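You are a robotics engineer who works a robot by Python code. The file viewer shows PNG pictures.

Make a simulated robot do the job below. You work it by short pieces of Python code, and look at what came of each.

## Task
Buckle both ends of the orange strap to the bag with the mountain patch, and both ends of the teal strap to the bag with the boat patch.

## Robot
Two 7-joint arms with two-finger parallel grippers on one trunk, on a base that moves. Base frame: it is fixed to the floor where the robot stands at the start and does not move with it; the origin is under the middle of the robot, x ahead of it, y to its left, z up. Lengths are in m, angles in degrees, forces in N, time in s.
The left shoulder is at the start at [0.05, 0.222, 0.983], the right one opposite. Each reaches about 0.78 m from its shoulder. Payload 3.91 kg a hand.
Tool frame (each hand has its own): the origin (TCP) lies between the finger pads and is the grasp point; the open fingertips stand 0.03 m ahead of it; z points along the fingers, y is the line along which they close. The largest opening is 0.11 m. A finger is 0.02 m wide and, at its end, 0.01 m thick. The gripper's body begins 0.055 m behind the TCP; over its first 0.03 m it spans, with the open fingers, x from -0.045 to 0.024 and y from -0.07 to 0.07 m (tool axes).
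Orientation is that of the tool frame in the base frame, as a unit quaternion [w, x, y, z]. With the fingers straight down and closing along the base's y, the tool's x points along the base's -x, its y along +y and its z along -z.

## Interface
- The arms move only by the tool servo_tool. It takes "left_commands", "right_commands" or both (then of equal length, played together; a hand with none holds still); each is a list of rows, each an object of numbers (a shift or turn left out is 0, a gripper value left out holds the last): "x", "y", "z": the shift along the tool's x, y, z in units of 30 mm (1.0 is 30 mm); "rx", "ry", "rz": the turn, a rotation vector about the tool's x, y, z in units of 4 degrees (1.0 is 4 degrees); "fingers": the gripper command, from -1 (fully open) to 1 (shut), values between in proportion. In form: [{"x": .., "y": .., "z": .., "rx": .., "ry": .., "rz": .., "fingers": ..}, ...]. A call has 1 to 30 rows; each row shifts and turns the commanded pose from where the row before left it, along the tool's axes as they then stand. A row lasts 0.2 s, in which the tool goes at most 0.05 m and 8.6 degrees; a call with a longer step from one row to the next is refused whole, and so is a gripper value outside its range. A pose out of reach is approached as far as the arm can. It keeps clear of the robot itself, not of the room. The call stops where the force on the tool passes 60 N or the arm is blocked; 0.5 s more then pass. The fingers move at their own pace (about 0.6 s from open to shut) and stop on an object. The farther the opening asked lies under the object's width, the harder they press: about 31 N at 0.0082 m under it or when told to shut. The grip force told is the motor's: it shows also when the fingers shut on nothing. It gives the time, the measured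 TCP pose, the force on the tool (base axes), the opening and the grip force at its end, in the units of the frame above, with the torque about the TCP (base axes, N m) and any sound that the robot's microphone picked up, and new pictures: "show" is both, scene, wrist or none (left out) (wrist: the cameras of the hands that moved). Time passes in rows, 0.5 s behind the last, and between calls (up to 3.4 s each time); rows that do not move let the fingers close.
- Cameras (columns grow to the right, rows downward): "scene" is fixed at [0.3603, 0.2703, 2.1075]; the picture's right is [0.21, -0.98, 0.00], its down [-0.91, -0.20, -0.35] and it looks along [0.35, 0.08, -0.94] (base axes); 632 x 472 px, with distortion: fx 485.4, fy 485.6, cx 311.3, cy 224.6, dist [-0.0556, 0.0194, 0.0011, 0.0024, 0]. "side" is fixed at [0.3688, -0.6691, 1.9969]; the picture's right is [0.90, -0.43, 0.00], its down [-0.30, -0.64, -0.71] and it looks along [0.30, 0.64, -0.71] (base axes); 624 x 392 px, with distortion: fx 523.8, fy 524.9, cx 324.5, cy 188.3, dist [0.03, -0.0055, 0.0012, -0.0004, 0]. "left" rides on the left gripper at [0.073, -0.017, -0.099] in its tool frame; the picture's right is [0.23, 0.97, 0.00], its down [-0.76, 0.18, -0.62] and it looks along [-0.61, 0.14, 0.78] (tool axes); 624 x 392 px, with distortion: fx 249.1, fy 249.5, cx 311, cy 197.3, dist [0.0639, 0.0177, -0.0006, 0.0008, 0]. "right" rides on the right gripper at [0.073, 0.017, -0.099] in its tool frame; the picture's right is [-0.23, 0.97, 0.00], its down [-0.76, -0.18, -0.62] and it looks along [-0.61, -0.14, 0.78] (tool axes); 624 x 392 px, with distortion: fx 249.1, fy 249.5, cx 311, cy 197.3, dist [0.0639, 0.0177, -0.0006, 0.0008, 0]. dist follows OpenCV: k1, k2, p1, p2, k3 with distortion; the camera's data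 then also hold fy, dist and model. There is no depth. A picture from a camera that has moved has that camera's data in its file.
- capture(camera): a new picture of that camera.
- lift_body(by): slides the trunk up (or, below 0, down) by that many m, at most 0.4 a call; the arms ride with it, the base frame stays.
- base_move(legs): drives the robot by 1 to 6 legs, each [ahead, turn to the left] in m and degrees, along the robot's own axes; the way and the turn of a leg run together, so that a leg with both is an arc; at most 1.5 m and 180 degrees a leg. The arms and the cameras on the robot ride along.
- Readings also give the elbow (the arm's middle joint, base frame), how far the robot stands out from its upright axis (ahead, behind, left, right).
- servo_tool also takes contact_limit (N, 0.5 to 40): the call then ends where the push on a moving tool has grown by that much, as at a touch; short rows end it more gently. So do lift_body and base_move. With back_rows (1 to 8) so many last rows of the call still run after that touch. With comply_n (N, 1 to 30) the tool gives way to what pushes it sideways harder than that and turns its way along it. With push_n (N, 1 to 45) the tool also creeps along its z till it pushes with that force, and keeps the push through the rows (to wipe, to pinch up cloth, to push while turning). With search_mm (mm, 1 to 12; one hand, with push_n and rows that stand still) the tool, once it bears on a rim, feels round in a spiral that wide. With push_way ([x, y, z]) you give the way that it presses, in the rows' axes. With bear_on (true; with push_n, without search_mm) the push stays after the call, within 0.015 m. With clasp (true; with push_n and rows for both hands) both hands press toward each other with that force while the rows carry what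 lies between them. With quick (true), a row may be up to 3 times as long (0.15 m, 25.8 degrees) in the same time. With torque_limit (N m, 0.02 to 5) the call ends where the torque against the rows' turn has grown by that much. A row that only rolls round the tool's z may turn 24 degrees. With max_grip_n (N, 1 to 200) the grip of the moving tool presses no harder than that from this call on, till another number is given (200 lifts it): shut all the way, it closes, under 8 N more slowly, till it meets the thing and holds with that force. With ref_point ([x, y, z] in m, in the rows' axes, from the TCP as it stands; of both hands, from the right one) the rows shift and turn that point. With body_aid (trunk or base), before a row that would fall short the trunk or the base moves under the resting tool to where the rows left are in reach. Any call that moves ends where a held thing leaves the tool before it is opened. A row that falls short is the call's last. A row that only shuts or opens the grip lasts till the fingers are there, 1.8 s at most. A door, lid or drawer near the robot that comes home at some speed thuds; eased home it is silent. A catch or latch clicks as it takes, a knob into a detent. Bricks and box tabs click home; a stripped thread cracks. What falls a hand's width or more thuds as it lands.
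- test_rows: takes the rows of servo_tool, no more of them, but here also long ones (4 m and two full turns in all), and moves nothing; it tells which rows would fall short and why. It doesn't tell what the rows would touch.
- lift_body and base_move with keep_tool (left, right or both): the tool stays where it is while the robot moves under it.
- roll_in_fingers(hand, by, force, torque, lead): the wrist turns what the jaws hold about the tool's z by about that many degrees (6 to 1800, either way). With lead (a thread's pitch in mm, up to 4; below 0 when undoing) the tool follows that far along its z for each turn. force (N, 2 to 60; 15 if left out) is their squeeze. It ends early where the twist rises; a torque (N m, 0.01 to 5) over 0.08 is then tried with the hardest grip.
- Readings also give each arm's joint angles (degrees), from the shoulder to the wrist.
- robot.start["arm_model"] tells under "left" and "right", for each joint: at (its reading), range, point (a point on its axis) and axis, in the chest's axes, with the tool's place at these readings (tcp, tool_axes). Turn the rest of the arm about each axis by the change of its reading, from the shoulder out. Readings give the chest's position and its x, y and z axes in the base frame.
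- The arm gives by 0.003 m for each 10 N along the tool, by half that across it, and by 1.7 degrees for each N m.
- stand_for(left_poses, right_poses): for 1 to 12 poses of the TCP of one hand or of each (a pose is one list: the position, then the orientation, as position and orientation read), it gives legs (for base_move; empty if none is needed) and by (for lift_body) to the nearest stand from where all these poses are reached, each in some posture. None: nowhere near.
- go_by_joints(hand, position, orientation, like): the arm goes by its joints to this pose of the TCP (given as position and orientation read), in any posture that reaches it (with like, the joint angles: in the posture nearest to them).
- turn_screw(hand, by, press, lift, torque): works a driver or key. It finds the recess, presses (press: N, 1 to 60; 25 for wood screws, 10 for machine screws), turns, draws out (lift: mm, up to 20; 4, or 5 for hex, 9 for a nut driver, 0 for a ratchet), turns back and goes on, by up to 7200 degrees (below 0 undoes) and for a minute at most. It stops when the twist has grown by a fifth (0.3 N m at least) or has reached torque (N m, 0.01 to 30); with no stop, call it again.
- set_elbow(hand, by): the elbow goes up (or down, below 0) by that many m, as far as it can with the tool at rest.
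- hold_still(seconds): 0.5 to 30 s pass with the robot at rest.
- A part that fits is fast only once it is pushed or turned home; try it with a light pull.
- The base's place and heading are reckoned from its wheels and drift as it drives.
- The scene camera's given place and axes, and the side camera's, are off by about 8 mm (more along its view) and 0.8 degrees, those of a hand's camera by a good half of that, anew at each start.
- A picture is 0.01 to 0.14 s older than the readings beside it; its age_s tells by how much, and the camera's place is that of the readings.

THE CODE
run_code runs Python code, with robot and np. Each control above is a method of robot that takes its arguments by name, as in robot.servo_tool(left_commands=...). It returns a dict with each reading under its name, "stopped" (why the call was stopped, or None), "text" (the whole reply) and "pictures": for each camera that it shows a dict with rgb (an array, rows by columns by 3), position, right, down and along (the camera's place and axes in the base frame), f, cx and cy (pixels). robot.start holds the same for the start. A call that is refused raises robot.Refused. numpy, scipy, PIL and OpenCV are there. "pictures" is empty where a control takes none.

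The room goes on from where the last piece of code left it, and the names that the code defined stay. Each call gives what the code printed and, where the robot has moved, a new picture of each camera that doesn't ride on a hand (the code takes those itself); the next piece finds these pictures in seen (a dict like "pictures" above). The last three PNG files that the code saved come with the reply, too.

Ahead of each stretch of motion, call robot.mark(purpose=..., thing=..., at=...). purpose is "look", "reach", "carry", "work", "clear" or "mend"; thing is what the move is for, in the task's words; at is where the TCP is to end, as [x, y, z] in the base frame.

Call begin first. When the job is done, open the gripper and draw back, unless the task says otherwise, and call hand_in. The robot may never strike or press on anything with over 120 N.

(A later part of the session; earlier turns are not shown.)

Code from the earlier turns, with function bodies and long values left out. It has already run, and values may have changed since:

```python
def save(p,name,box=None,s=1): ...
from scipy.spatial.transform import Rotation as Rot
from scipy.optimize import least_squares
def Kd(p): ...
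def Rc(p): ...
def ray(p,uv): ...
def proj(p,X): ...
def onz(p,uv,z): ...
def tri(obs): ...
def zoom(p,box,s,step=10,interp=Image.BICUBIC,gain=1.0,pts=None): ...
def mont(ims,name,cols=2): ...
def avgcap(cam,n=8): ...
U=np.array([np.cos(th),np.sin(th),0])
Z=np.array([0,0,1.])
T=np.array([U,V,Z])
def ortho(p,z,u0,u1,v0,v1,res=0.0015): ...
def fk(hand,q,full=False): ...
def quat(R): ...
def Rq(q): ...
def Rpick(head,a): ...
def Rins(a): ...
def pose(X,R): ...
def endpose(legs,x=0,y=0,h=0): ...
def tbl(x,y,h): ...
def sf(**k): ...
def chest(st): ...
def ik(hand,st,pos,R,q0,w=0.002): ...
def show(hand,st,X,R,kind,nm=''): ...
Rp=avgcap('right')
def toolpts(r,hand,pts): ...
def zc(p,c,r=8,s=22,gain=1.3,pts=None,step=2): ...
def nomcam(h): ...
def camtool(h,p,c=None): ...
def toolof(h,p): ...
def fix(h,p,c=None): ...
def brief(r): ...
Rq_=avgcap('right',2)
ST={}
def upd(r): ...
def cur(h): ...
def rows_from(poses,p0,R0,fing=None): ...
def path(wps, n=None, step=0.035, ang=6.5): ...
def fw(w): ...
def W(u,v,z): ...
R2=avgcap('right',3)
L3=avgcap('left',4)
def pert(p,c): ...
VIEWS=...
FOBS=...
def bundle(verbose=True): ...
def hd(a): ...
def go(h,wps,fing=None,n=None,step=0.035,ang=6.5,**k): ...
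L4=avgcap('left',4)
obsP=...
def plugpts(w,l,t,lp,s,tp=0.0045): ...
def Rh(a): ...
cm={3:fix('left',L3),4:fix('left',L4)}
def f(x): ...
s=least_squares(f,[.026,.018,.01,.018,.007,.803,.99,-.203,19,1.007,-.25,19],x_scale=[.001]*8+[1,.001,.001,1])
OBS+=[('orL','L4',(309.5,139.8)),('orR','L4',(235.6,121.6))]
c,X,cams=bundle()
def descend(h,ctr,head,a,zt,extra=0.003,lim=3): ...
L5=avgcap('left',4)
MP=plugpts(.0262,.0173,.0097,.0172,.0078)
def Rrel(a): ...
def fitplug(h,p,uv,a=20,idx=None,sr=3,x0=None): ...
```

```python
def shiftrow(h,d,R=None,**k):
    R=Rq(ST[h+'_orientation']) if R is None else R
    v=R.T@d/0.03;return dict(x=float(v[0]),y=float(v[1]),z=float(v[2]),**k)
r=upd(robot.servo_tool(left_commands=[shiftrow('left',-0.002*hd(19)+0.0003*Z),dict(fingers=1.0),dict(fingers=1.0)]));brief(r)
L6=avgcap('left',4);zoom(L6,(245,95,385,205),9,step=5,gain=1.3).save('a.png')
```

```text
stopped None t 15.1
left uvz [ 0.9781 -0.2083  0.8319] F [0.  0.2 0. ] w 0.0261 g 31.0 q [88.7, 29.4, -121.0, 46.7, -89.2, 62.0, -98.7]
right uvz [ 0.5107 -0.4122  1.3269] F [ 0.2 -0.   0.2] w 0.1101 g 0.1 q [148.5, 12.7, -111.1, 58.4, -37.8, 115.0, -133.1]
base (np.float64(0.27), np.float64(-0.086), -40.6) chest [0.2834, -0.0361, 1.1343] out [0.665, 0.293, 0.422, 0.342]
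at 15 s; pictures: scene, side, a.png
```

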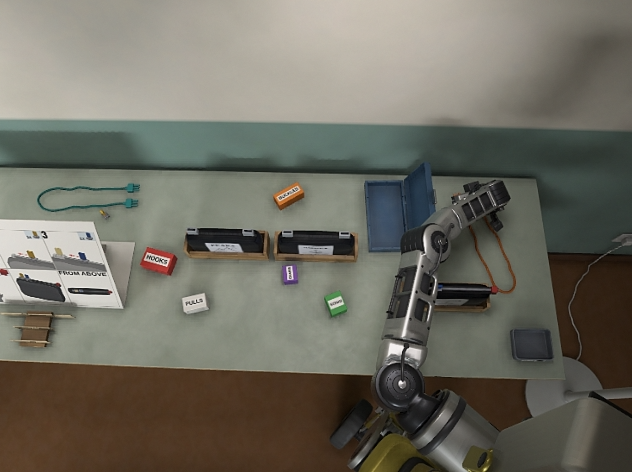

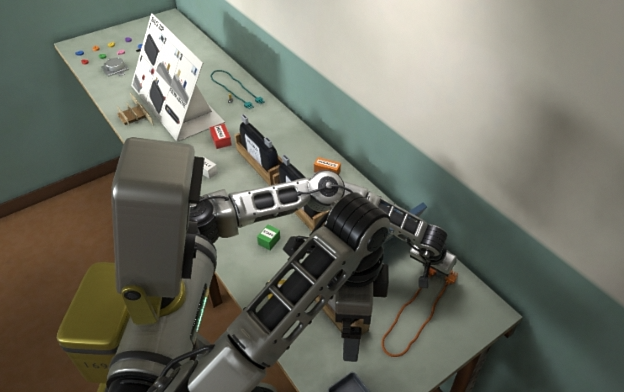

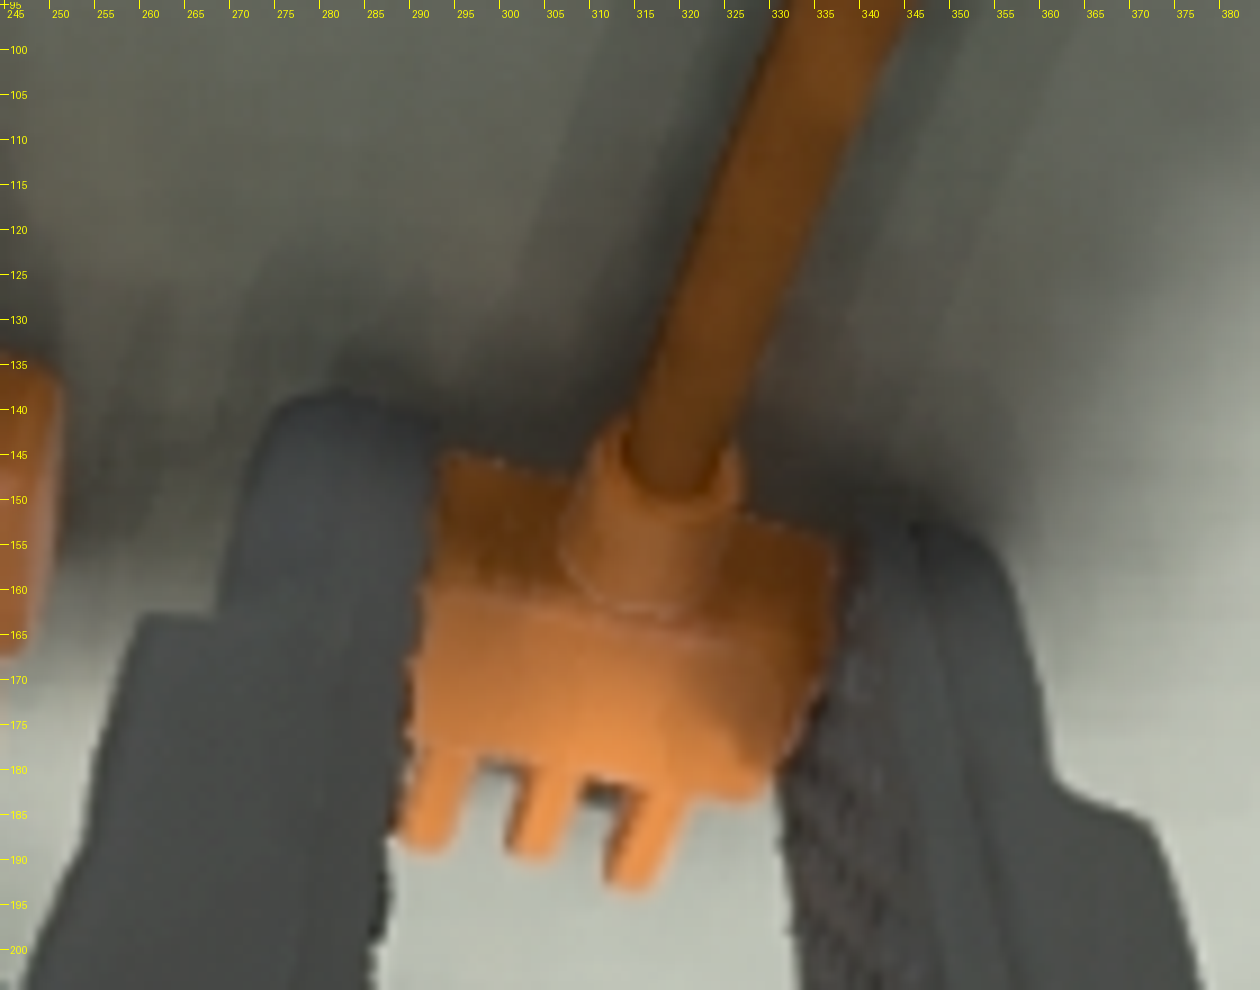

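```python
def stnow():
    u,v,psi=tbl(*ST['robot x, y, heading']);return (u,v,psi,ST['chest position'][2])
def track(h,seq,q0=None,every=1,verbose=True):
    q=np.array(ST[h+'_joint angles']) if q0 is None else q0;out=[]
    for i,(st,p,R) in enumerate(seq):
        q,e,pts=ik(h,st,p,R,q);out.append((q,e,pts))
        if verbose and (i%every==0 or i==len(seq)-1): print(h,np.round(st,2),'e%.3f'%e,q.round(0),'elb',pts[3].round(2),'wr',pts[5].round(2))
    return out
s0=stnow()
Lw=(W(0.78,-0.11,1.12),Rpick(19,20));Rw=(W(0.70,-0.40,1.10),Rpick(5,20))
for h,w in (('left',Lw),('right',Rw)):
    p,R=cur(h);seq=[(s0,a,b) for a,b in path([(p,R),w],n=5)]+[((s0[0],s0[1],psi,s0[3]),*w) for psi in (-25,-10,5,22)]
    if h=='right':
        s1=(s0[0],s0[1],22,s0[3]);Rg=Rpick(18,20)
        seq+=[(s1,a,b) for a,b in path([w,(W(1.0045,-0.2506,0.803)-0.03*Rg[:,2],Rg)],n=4)]
    track(h,seq)
```

```text
left [  0.27  -0.09 -40.6    1.13] e0.000 [  96.   36. -123.   61.  -92.   65.  -92.] elb [0.75 0.01 1.15] wr [ 0.89 -0.22  1.04]
left [  0.27  -0.09 -40.6    1.13] e0.000 [ 108.   45. -123.   83.  -95.   74.  -83.] elb [0.74 0.06 1.19] wr [ 0.85 -0.19  1.11]
left [  0.27  -0.09 -40.6    1.13] e0.000 [ 122.   53. -121.  101.  -92.   87.  -78.] elb [0.73 0.12 1.23] wr [ 0.79 -0.17  1.2 ]
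left [  0.27  -0.09 -40.6    1.13] e0.000 [ 132.   57. -117.  109.  -86.   98.  -75.] elb [0.71 0.14 1.25] wr [ 0.74 -0.14  1.26]
left [  0.27  -0.09 -40.6    1.13] e0.000 [ 137.   58. -115.  112.  -81.  103.  -74.] elb [0.7  0.15 1.26] wr [ 0.72 -0.13  1.3 ]
left [  0.27  -0.09 -25.     1.13] e0.000 [ 128.   36. -109.   97.  -79.   94.  -80.] elb [0.66 0.15 1.29] wr [ 0.72 -0.13  1.3 ]
left [  0.27  -0.09 -10.     1.13] e0.000 [ 122.   15. -104.   81.  -78.   91.  -89.] elb [0.61 0.14 1.29] wr [ 0.72 -0.13  1.3 ]
left [ 0.27 -0.09  5.    1.13] e0.000 [ 119.   -6. -101.   61.  -78.   89. -101.] elb [0.56 0.11 1.27] wr [ 0.72 -0.13  1.3 ]
left [ 0.27 -0.09 22.    1.13] e0.231 [ 115.  -23.  -90.   49.  -85.   86. -111.] elb [0.51 0.1  1.25] wr [ 0.7  -0.11  1.29]
right [  0.27  -0.09 -40.6    1.13] e0.000 [ 146.   13. -110.   62.  -40.  108. -137.] elb [ 0.26 -0.43  1.37] wr [ 0.52 -0.41  1.49]
right [  0.27  -0.09 -40.6    1.13] e0.000 [ 140.   13. -109.   69.  -45.   96. -144.] elb [ 0.28 -0.45  1.36] wr [ 0.55 -0.4   1.44]
right [  0.27  -0.09 -40.6    1.13] e0.000 [ 132.   11. -109.   72.  -52.   82. -154.] elb [ 0.31 -0.46  1.33] wr [ 0.59 -0.4   1.37]
right [  0.27  -0.09 -40.6    1.13] e0.000 [ 124.    8. -110.   70.  -58.   72. -163.] elb [ 0.34 -0.47  1.3 ] wr [ 0.62 -0.4   1.31]
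right [  0.27  -0.09 -40.6    1.13] e0.000 [ 120.    6. -109.   68.  -61.   69. -168.] elb [ 0.35 -0.47  1.28] wr [ 0.64 -0.41  1.28]
right [  0.27  -0.09 -25.     1.13] e0.000 [ 127.   28. -116.   88.  -65.   67. -157.] elb [ 0.37 -0.52  1.29] wr [ 0.64 -0.41  1.28]
right [  0.27  -0.09 -10.     1.13] e0.000 [ 137.   50. -123.  104.  -72.   72. -149.] elb [ 0.39 -0.55  1.27] wr [ 0.64 -0.41  1.28]
right [ 0.27 -0.09  5.    1.13] e0.000 [ 147.   76. -124.  116.  -82.   88. -143.] elb [ 0.42 -0.58  1.2 ] wr [ 0.64 -0.41  1.28]
right [ 0.27 -0.09 22.    1.13] e0.000 [ 142.  105. -100.  125.  -89.  115. -144.] elb [ 0.48 -0.56  1.09] wr [ 0.64 -0.41  1.28]
right [ 0.27 -0.09 22.    1.13] e0.000 [ 136.  100. -110.  121.  -95.  100. -145.] elb [ 0.49 -0.56  1.1 ] wr [ 0.68 -0.38  1.23]
right [ 0.27 -0.09 22.    1.13] e0.000 [ 119.   82. -120.  105.  -98.   71. -146.] elb [ 0.56 -0.52  1.15] wr [ 0.78 -0.34  1.14]
right [ 0.27 -0.09 22.    1.13] e0.000 [  97.   59. -118.   74.  -88.   52. -157.] elb [ 0.65 -0.44  1.15] wr [ 0.88 -0.3   1.05]
right [ 0.27 -0.09 22.    1.13] e0.000 [  85.   45. -112.   50.  -79.   49. -171.] elb [ 0.68 -0.37  1.11] wr [ 0.93 -0.27  1.01]
at 15 s; pictures: none, as the robot has not moved
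```

```python
mont([zoom(Rp,(0,100,312,392),2,step=20),zoom(Rq_,(0,0,312,292),2,step=20),zoom(R2,(0,0,312,292),2,step=20),zoom(R2,(312,0,624,292),2,step=20)],'a.png')
```

```text
at 15 s; pictures: a.png
```

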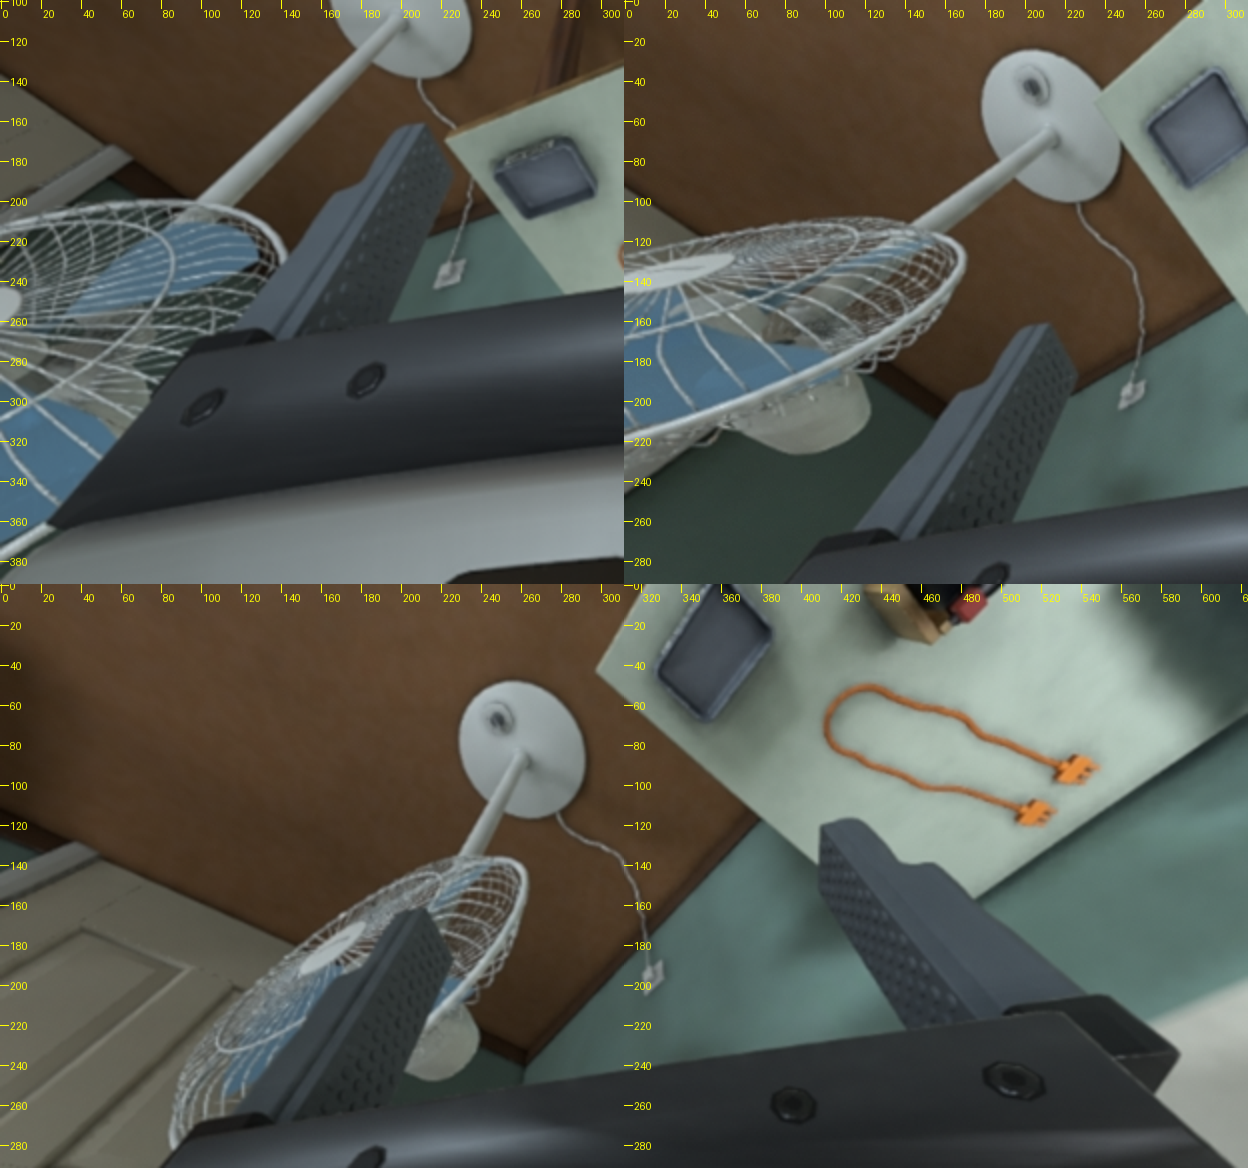

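```python
fc=[fix('right',p) for p in (Rp,Rq_,R2)]
X,e=tri([(fc[0],(-8,252)),(fc[1],(20,135)),(fc[2],(166,182))]);print('hub',T@X,e)
X2,e=tri([(fc[0],(198,110)),(fc[1],(213,67)),(fc[2],(260,87))]);print('pole foot',T@X2,e)
rim=[(0,(143,228)),(0,(130,208)),(0,(100,203)),(0,(2,378)),(1,(168,128)),(1,(150,158)),(1,(110,181)),(1,(60,200)),(1,(0,219)),(1,(150,116)),(2,(262,148)),(2,(250,184)),(2,(218,215)),(2,(245,138))]
def circ(x,n=720):
    nrm=np.array([np.cos(x[4])*np.cos(x[5]),np.sin(x[4])*np.cos(x[5]),np.sin(x[5])]);a=np.cross(nrm,Z);a/=np.linalg.norm(a);b=np.cross(nrm,a);t=np.linspace(0,2*np.pi,n)
    return (x[:3]+x[3]*(np.outer(np.cos(t),a)+np.outer(np.sin(t),b)))@T
def f(x):
    C=circ(x,3000);res=[]
    for i,uv in rim:
        o,v=ray(fc[i],uv);d=C-o;d/=np.linalg.norm(d,axis=1)[:,None];res.append(np.linalg.norm(d-v,axis=1).min()*250)
    nrm=np.array([np.cos(x[4])*np.cos(x[5]),np.sin(x[4])*np.cos(x[5]),np.sin(x[5])])
    return np.r_[res,(x[:3]+0.06*nrm-T@X)*100]
s=least_squares(f,[0.45,-0.85,0.95,0.2,np.pi,0],diff_step=1e-3);print(s.x.round(3),s.fun.round(1))
FAN=circ(s.x,72)@T.T;print(FAN.min(0).round(2),FAN.max(0).round(2))
```

```text
hub [ 0.4115598  -0.79286714  0.9708681 ] [0.0178, 0.0108, 0.0071]
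pole foot [ 0.48245666 -0.80396702  0.06849373] [0.0021, 0.0039, 0.0047]
[ 0.506 -0.794  0.961  0.193  3.033  0.064] [ 1.6  2.7  4.1  1.5  0.   5.   0.5  8.3  2.8  3.8  1.4  3.6  7.6  0.1
  3.5  0.6 -0.6]
[ 0.48 -0.99  0.77] [ 0.53 -0.6   1.15]
at 15 s; pictures: none, as the robot has not moved
```

```python
def rot(ax,a): return Rot.from_rotvec(np.array(ax)*np.radians(a)).as_matrix()
Lw=(W(0.80,-0.09,1.08),rot(U,-32)@Rpick(5,20));Rw=(W(0.70,-0.31,1.14),Rpick(2,20))
for h,w in (('left',Lw),('right',Rw)):
    p,R=cur(h);seq=[(s0,a,b) for a,b in path([(p,R),w],n=4)]+[((s0[0],s0[1],psi,s0[3]),*w) for psi in (-25,-10,5,15,24)]
    if h=='right':
        s1=(s0[0],s0[1],24,s0[3]);Rg=Rpick(18,20)
        seq+=[(s1,a,b) for a,b in path([w,(W(1.0045,-0.2506,0.803)-0.03*Rg[:,2],Rg)],n=4)]
    track(h,seq)
```

```text
left [  0.27  -0.09 -40.6    1.13] e0.000 [  98.   43. -121.   70.  -95.   61.  -90.] elb [0.75 0.04 1.15] wr [ 0.89 -0.19  1.05]
left [  0.27  -0.09 -40.6    1.13] e0.000 [ 111.   64. -117.  101. -101.   64.  -85.] elb [0.73 0.16 1.18] wr [ 0.82 -0.11  1.13]
left [  0.27  -0.09 -40.6    1.13] e0.000 [ 121.   82. -109.  119.  -97.   71.  -89.] elb [0.68 0.24 1.16] wr [ 0.76 -0.04  1.2 ]
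left [  0.27  -0.09 -40.6    1.13] e0.000 [ 126.   90. -104.  125.  -91.   75.  -91.] elb [0.66 0.26 1.14] wr [ 0.74 -0.    1.23]
left [  0.27  -0.09 -25.     1.13] e0.000 [ 118.   63. -103.  114.  -87.   63.  -92.] elb [0.64 0.27 1.2 ] wr [ 0.74 -0.    1.23]
left [  0.27  -0.09 -10.     1.13] e0.000 [111.  40. -99.  99. -83.  57. -99.] elb [0.61 0.26 1.22] wr [ 0.74 -0.    1.23]
left [ 0.27 -0.09  5.    1.13] e0.000 [ 107.   18.  -95.   82.  -78.   57. -109.] elb [0.57 0.24 1.22] wr [ 0.74 -0.    1.23]
left [ 0.27 -0.09 15.    1.13] e0.000 [ 104.    3.  -92.   69.  -74.   59. -118.] elb [0.54 0.21 1.21] wr [ 0.74 -0.    1.23]
left [ 0.27 -0.09 24.    1.13] e0.000 [ 103.  -11.  -89.   55.  -71.   61. -128.] elb [0.51 0.18 1.2 ] wr [ 0.74 -0.    1.23]
right [  0.27  -0.09 -40.6    1.13] e0.000 [ 146.   11. -110.   63.  -40.  106. -136.] elb [ 0.27 -0.43  1.37] wr [ 0.53 -0.39  1.49]
right [  0.27  -0.09 -40.6    1.13] e0.000 [ 140.    7. -107.   70.  -46.   91. -143.] elb [ 0.3  -0.43  1.36] wr [ 0.57 -0.36  1.42]
right [  0.27  -0.09 -40.6    1.13] e0.000 [ 131.    1. -106.   70.  -54.   77. -151.] elb [ 0.34 -0.43  1.33] wr [ 0.61 -0.33  1.35]
right [  0.27  -0.09 -40.6    1.13] e0.000 [ 127.   -3. -106.   68.  -58.   71. -156.] elb [ 0.37 -0.42  1.31] wr [ 0.64 -0.31  1.32]
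right [  0.27  -0.09 -25.     1.13] e0.000 [ 133.   17. -113.   87.  -60.   69. -145.] elb [ 0.39 -0.46  1.33] wr [ 0.64 -0.31  1.32]
right [  0.27  -0.09 -10.     1.13] e0.000 [ 141.   36. -121.  102.  -64.   72. -136.] elb [ 0.42 -0.5   1.32] wr [ 0.64 -0.31  1.32]
right [ 0.27 -0.09  5.    1.13] e0.000 [ 153.   56. -128.  115.  -71.   82. -128.] elb [ 0.45 -0.53  1.29] wr [ 0.64 -0.31  1.32]
right [ 0.27 -0.09 15.    1.13] e0.000 [ 161.   73. -129.  122.  -75.   96. -123.] elb [ 0.49 -0.55  1.23] wr [ 0.64 -0.31  1.32]
right [ 0.27 -0.09 24.    1.13] e0.000 [ 168.   88. -124.  127.  -79.  113. -120.] elb [ 0.54 -0.53  1.16] wr [ 0.64 -0.31  1.32]
right [ 0.27 -0.09 24.    1.13] e0.000 [ 160.   88. -131.  124.  -89.  101. -127.] elb [ 0.55 -0.53  1.15] wr [ 0.68 -0.31  1.27]
right [ 0.27 -0.09 24.    1.13] e0.000 [ 137.   76. -139.  107.  -94.   70. -137.] elb [ 0.58 -0.5   1.19] wr [ 0.78 -0.29  1.16]
right [ 0.27 -0.09 24.    1.13] e0.000 [ 108.   58. -133.   77.  -83.   47. -153.] elb [ 0.66 -0.42  1.17] wr [ 0.88 -0.28  1.06]
right [ 0.27 -0.09 24.    1.13] e0.000 [  91.   47. -124.   53.  -71.   45. -171.] elb [ 0.69 -0.37  1.13] wr [ 0.93 -0.27  1.01]
at 15 s; pictures: none, as the robot has not moved
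```

```python
def go2(lw,rw,lf=None,rf=None,n=None,test=False,step=0.035,ang=6.5,**k):
    pl,Rl=cur('left');pr,Rr=cur('right')
    if n is None: n=max(len(path([(pl,Rl)]+lw,None,step,ang)),len(path([(pr,Rr)]+rw,None,step,ang)))
    A=dict(left_commands=rows_from(path([(pl,Rl)]+lw,n,step,ang),pl,Rl,lf),right_commands=rows_from(path([(pr,Rr)]+rw,n,step,ang),pr,Rr,rf))
    if test: print(n,robot.test_rows(**A)['text']);return
    r=upd(robot.servo_tool(**A,**k));brief(r)
    for h,w in(('left',lw),('right',rw)):
        p,R=cur(h);print(h,'miss',(T@(p-w[-1][0])*1000).round(1),np.degrees(Rot.from_matrix(R@w[-1][1].T).magnitude()).round(1),'elb',(T@np.array(r[h+'_elbow'])).round(2))
    return r
Rw=(W(0.73,-0.32,1.09),Rpick(2,20))
lw=[(W(0.955,-0.205,0.95),Rpick(17,20)),(W(0.88,-0.16,1.045),rot(U,-14)@Rpick(11,20)),Lw]
go2(lw,[Rw],test=True,step=0.028)
robot.mark(purpose='carry',thing='first end of the orange strap',at=[float(x) for x in Lw[0]])
r=go2(lw,[Rw],rf=fw(0.04),step=0.028)
L7=avgcap('left',2);R7=avgcap('right',2)
mont([zoom(L7,(0,0,624,392),2,step=50),zoom(R7,(0,0,624,392),2,step=50)],'a.png',1)
```

```text
15 every row is in reach
stopped None t 18.6
left uvz [ 0.7972 -0.0928  1.0823] F [-0.4  0.3 -0.1] w 0.0261 g 31.4 q [130.2, 89.4, -107.7, 126.4, -91.1, 75.2, -90.1]
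right uvz [ 0.7303 -0.3219  1.0914] F [0.3 1.4 0.4] w 0.0399 g 0.0 q [120.6, -5.9, -109.5, 63.5, -59.7, 67.0, -158.2]
base (np.float64(0.27), np.float64(-0.086), -40.6) chest [0.2833, -0.0357, 1.1346] out [0.541, 0.293, 0.582, 0.293]
left miss [-1.8 -2.2  3.6] 0.3 elb [0.66 0.26 1.15]
right miss [-0.3 -2.   0.3] 0.3 elb [ 0.39 -0.42  1.28]
at 19 s; pictures: scene, side, a.png
```

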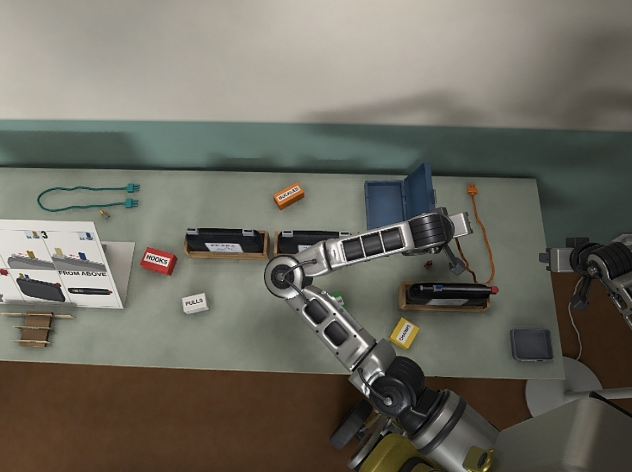

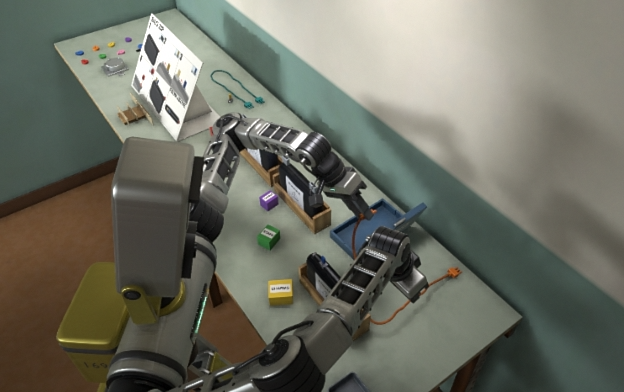

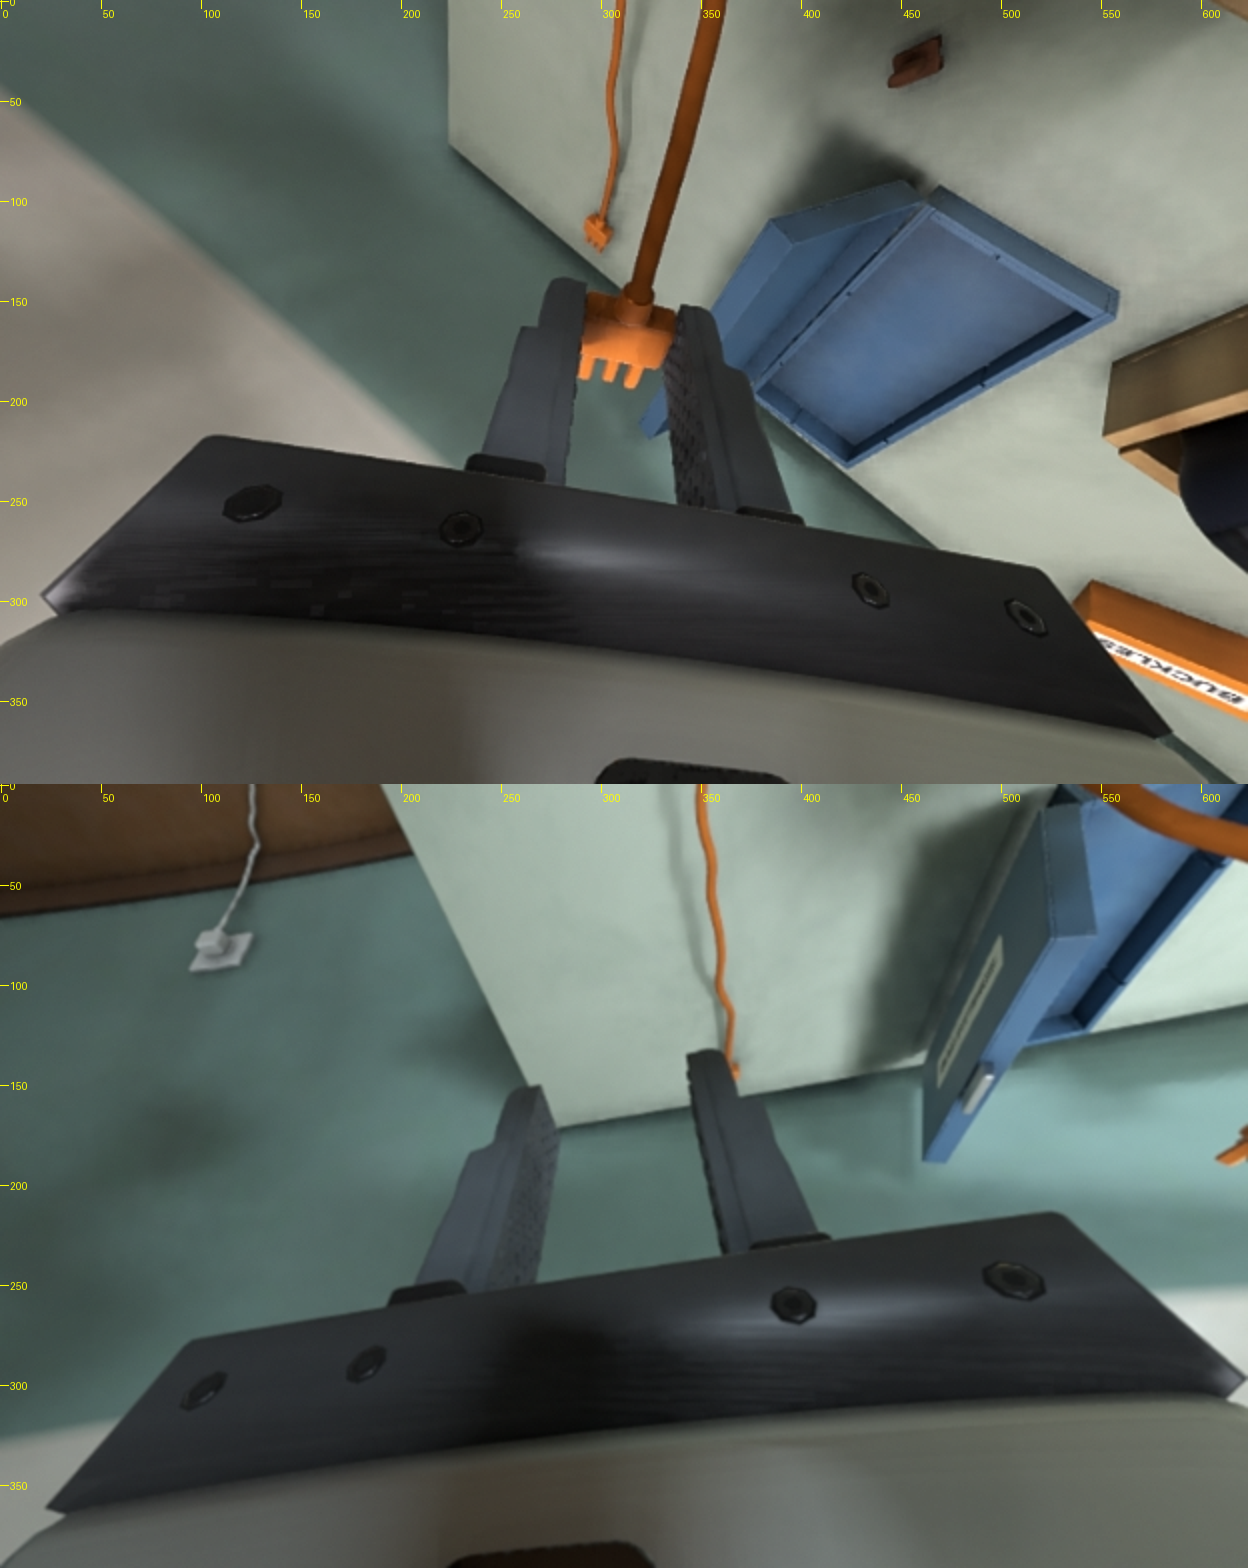

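```python
sc2=avgcap('scene',4);sd2=avgcap('side',4);L7=avgcap('left',6)
mont([zoom(sc2,(420,170,540,320),5),zoom(sd2,(335,195,475,335),5)],'a.png')
mont([zoom(sc2,(455,175,495,215),14,step=5),zoom(sd2,(430,255,470,295),14,step=5),zoom(L7,(280,95,320,135),14,step=5)],'b.png',3)
```

```text
at 19 s; pictures: a.png, b.png
```

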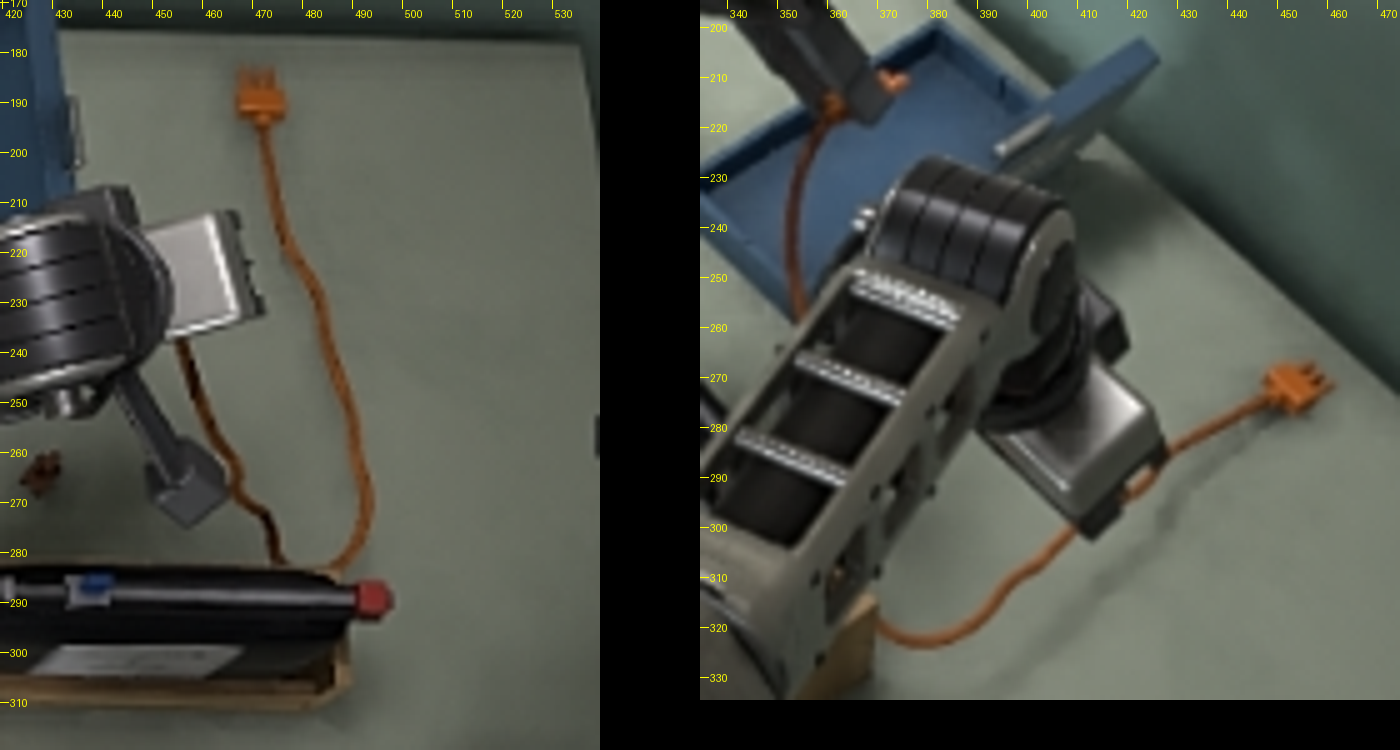

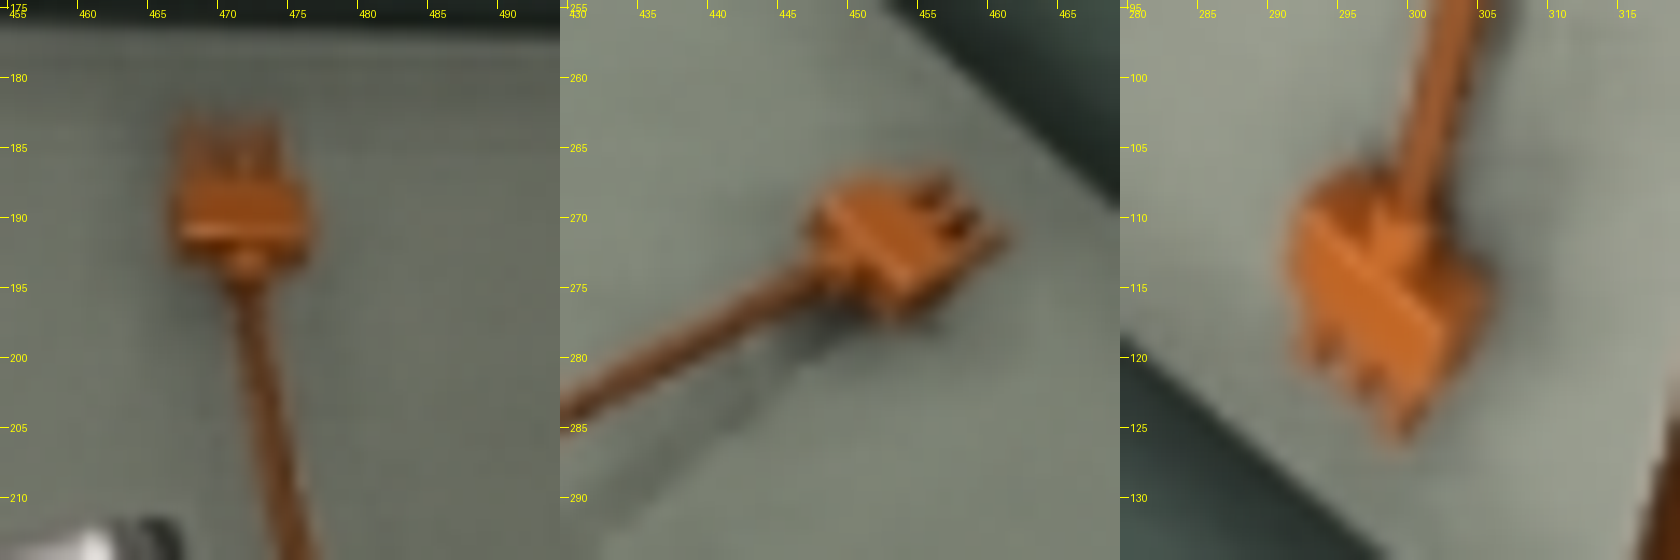

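```python
SC=cams['sc'];SD=cams['sd'];f7=fix('left',L7)
def Rpl(head,pitch,roll=0): return Rh(head)@rot([0,1,0],pitch)@rot([1,0,0],roll)
ob=[(SC,[0,1,2,3,6,7],[(476.8,191),(467,191.2),(466.8,187.3),(476,187.2),(473.3,182.8),(467.7,183)]),
(SD,[0,1,6,7],[(454,275),(448,269),(461,271),(456.7,267)]),
(f7,[0,1,6,7],[(292.5,109),(303,118),(293.3,121.3),(299.2,126.3)])]
def f(x): return np.concatenate([(proj(c,W(*x[:3])+MP[i]@Rpl(*x[3:6]).T)-np.array(uv)-(x[6:8] if c is f7 else 0)).ravel() for c,i,uv in ob]+[x[6:8]/2])
s=least_squares(f,[1.03,-.245,.81,3,15,0,0,0],x_scale=[.001]*3+[1]*5);print(s.x.round(4),s.fun.std())
# wall line
for uv in [(560,252),(620,255)]: print('wall foot',T@onz(SC,uv,0.0),T@onz(SC,uv,0.08))
for uv in [(300,123),(500,129),(100,120)]:
    o,v=ray(SC,uv);print('dado',[(T@(o+v*(uu-o@U)/(v@U))).round(3) for uu in (1.09,)])
for uv in [(400,130),(500,197),(300,65)]:
    o,v=ray(SD,uv);print('dado',[(T@(o+v*(uu-o@U)/(v@U))).round(3) for uu in (1.09,)])
s0=stnow()
for psi,ur in ((24,0.28),(30,0.28),(34,0.275)):
  for a in (15,22):
    st=(ur,-0.088,psi,1.134);Rg=Rpick(s.x[3],a)
    q,e,pts=ik('right',st,W(*s.x[:3])-0.03*Rg[:,2],Rg,[91,47,-115,53,-80,45,-160]);print(psi,a,e.__round__(3),q.round(0),pts[3].round(2))
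  q,e,pts=ik('left',st,*Lw,[103,-11,-89,55,-71,61,-128]);print(' L',e.__round__(3),q.round(0))
```

```text
[ 1.0252 -0.2432  0.805  -1.9903 13.7491 -2.3363  0.6023 -1.1287] 0.2927151890460222
wall foot [ 1.1065024  -0.89624401  0.        ] [ 1.07996357 -0.85461234  0.08      ]
wall foot [ 1.0983258  -1.17274235  0.        ] [ 1.07209787 -1.12059747  0.08      ]
dado [array([1.09 , 0.257, 1.045])]
dado [array([ 1.09 , -0.254,  1.037])]
dado [array([1.09 , 0.777, 1.049])]
dado [array([1.09 , 0.081, 1.061])]
dado [array([ 1.09 , -0.27 ,  1.085])]
dado [array([1.09 , 0.583, 1.017])]
24 15 0.0 [  86.   38. -116.   39.  -76.   57. -153.] [ 0.71 -0.33  1.11]
24 22 0.0 [  90.   43. -121.   53.  -86.   48. -140.] [ 0.7  -0.35  1.12]
 L 0.0 [ 104.   -9.  -89.   60.  -72.   60. -125.]
30 15 0.0 [  90.   50. -119.   51.  -79.   54. -148.] [ 0.72 -0.34  1.12]
30 22 0.0 [  92.   55. -122.   61.  -90.   47. -136.] [ 0.71 -0.36  1.13]
 L 0.0 [ 103.  -19.  -87.   50.  -70.   62. -132.]
34 15 0.0 [  91.   57. -120.   54.  -80.   54. -147.] [ 0.72 -0.34  1.13]
34 22 0.0 [  93.   61. -122.   64.  -92.   47. -135.] [ 0.71 -0.37  1.13]
 L 0.09 [ 104.  -23.  -90.   46.  -64.   60. -136.]
at 19 s; pictures: none, as the robot has not moved
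```

```python
PL2=s.x.copy()
robot.mark(purpose='reach',thing='second end of the orange strap',at=[float(x) for x in W(1.017,-0.243,0.832)])
r=upd(robot.base_move(legs=[[0.01,67]],keep_tool='both'));brief(r)
print([ (T@np.array(r[h+'_elbow'])).round(2) for h in('left','right')])
L8=avgcap('left',2);R8=avgcap('right',2)
mont([zoom(L8,(0,0,624,392),2,step=50),zoom(R8,(0,0,624,392),2,step=50)],'a.png',1)
```

```text
stopped None t 27.6
left uvz [ 0.7965 -0.0836  1.0819] F [ 0.6  0.1 -0.4] w 0.0261 g 31.4 q [107.8, -1.5, -95.5, 67.8, -68.3, 56.1, -120.5]
right uvz [ 0.7344 -0.3131  1.0897] F [-0.1  0.3  0.1] w 0.0399 g 0.0 q [170.8, 83.7, -143.8, 126.4, -85.5, 96.4, -124.3]
base (np.float64(0.279), np.float64(-0.092), 20.3) chest [0.2917, -0.0363, 1.1353] out [0.524, 0.293, 0.293, 0.582]
[array([0.53, 0.2 , 1.22]), array([ 0.53, -0.55,  1.18])]
at 28 s; pictures: scene, side, a.png
```

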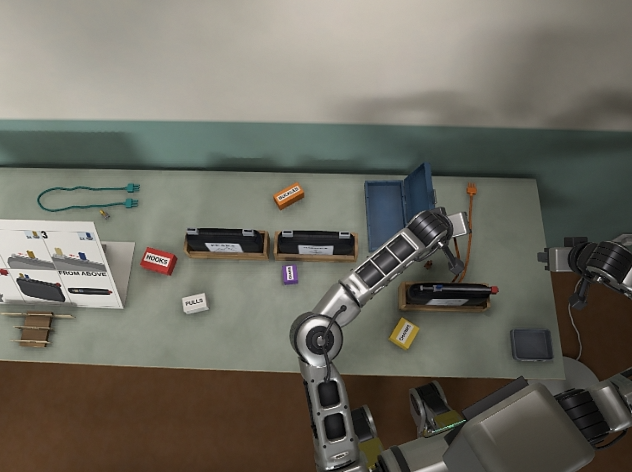

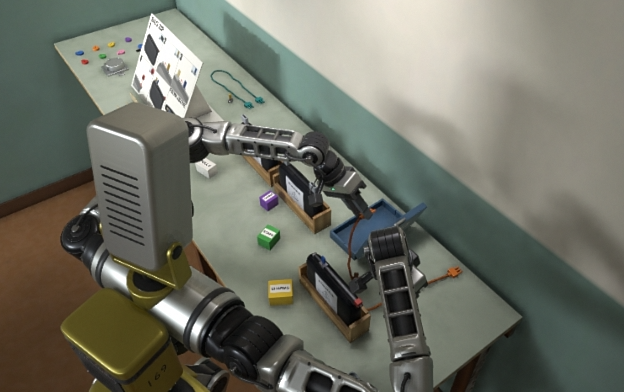

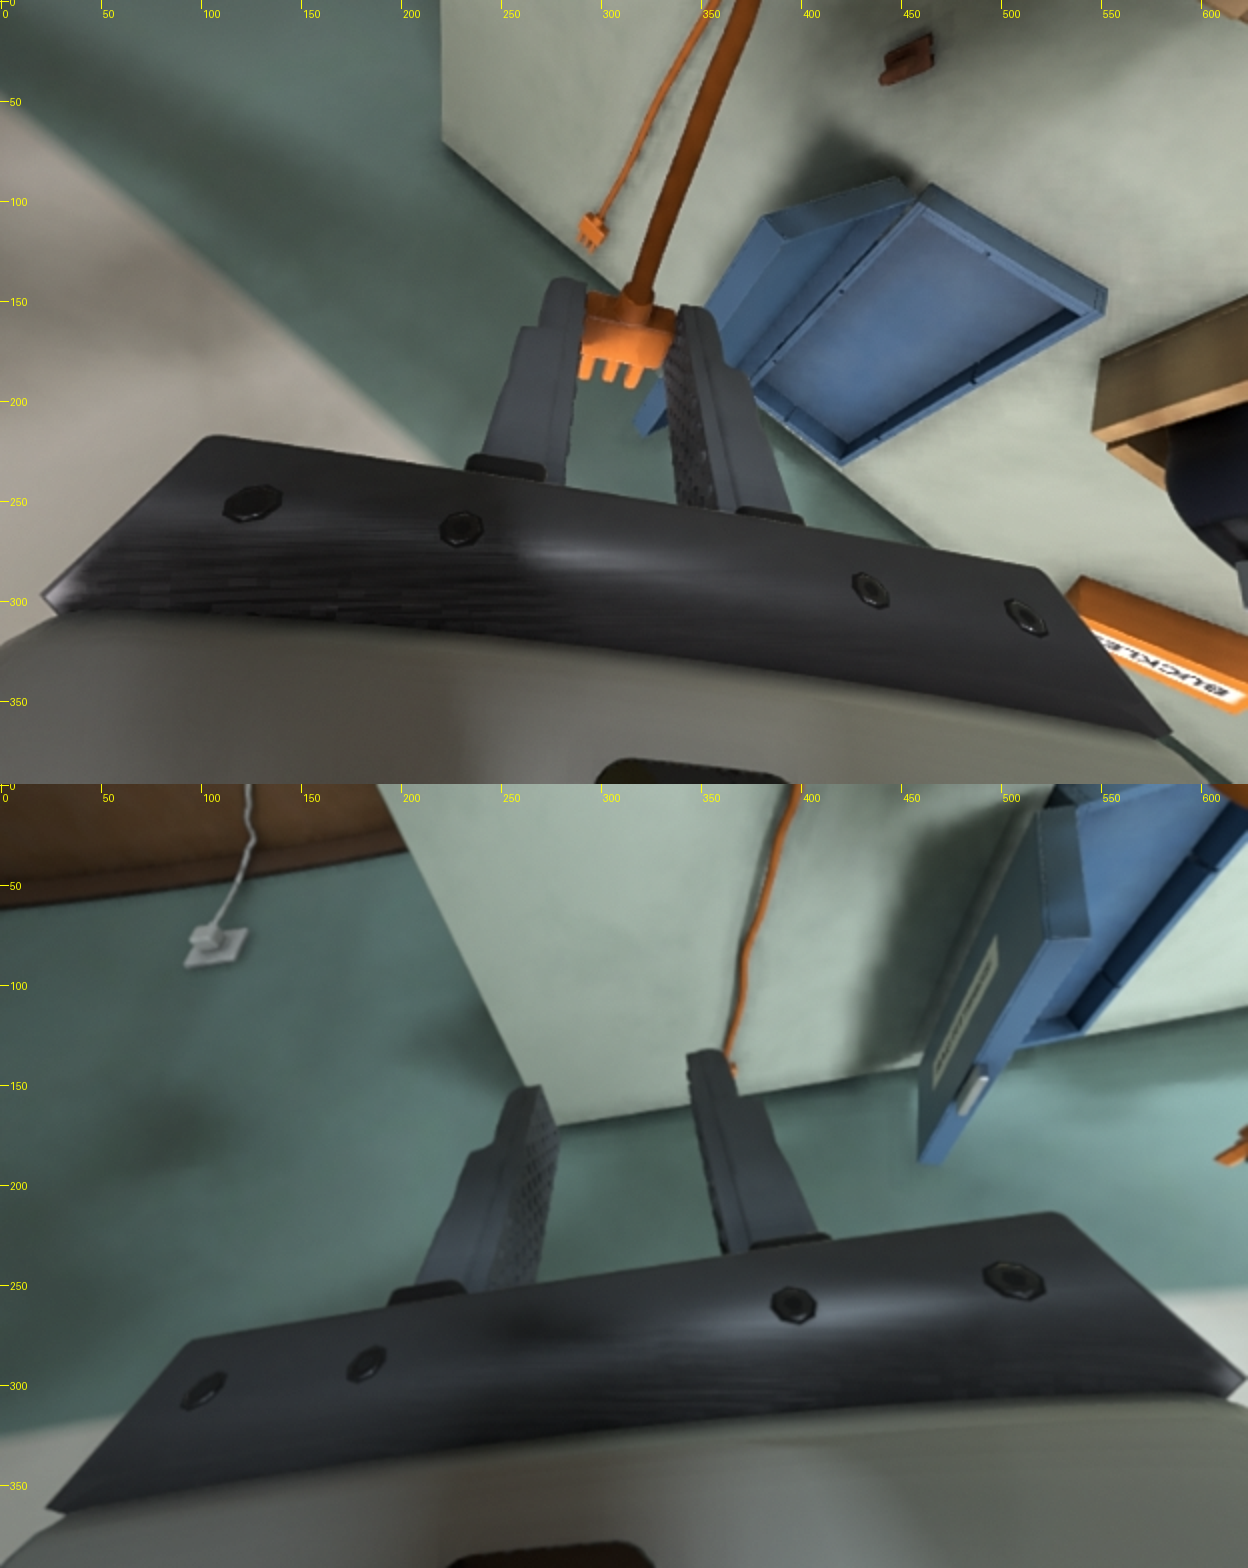

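```python
print(r['text'][:300])
sc2=avgcap('scene',4);sd2=avgcap('side',4);L8=avgcap('left',6)
mont([zoom(sc2,(455,175,495,215),14,step=5),zoom(sd2,(430,255,470,295),14,step=5),zoom(L8,(275,95,315,135),14,step=5)],'b.png',3)
Rg=Rpick(-8,22);p,R=cur('right')
ps=path([(p,R),(W(1.025,-0.243,0.803)-0.07*Rg[:,2],Rg),(W(1.025,-0.243,0.803)-0.03*Rg[:,2],Rg)])
print(robot.test_rows(right_commands=rows_from(ps,p,R))['text'])
_=track('right',[(stnow(),a,b) for a,b in ps],every=3)
```

```text
time_s: 27.6
left_position: [0.7981, 0.0671, 1.0819]
left_orientation: [0.181, -0.185, 0.934, -0.245]
left_wrist_force: [0.6, 0.2, -0.4]
left_torque: [0.01, -0.03, 0.02]
left_width: 0.0261
left_grip_force: 31.4
left_joint angles: [107.8, -1.5, -95.5, 67.8, -68.3, 56.1, -120.5]
left_elbow: [0.4796, 0
every row is in reach
right [ 0.28 -0.09 20.3   1.14] e0.000 [ 167.   80. -144.  124.  -86.   92. -124.] elb [ 0.53 -0.55  1.19] wr [ 0.68 -0.31  1.26]
right [ 0.28 -0.09 20.3   1.14] e0.000 [ 147.   63. -144.  109.  -86.   71. -123.] elb [ 0.58 -0.49  1.25] wr [ 0.77 -0.28  1.22]
right [ 0.28 -0.09 20.3   1.14] e0.000 [ 128.   51. -141.   91.  -84.   59. -123.] elb [ 0.64 -0.43  1.25] wr [ 0.84 -0.25  1.16]
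right [ 0.28 -0.09 20.3   1.14] e0.000 [ 111.   41. -138.   71.  -81.   51. -127.] elb [ 0.68 -0.38  1.2 ] wr [ 0.9  -0.23  1.09]
right [ 0.28 -0.09 20.3   1.14] e0.000 [  94.   33. -133.   48.  -74.   46. -135.] elb [ 0.7  -0.33  1.14] wr [ 0.94 -0.23  1.02]
right [ 0.28 -0.09 20.3   1.14] e0.000 [  91.   31. -132.   44.  -73.   46. -138.] elb [ 0.7  -0.33  1.13] wr [ 0.94 -0.23  1.01]
at 28 s; pictures: scene, side, b.png
```

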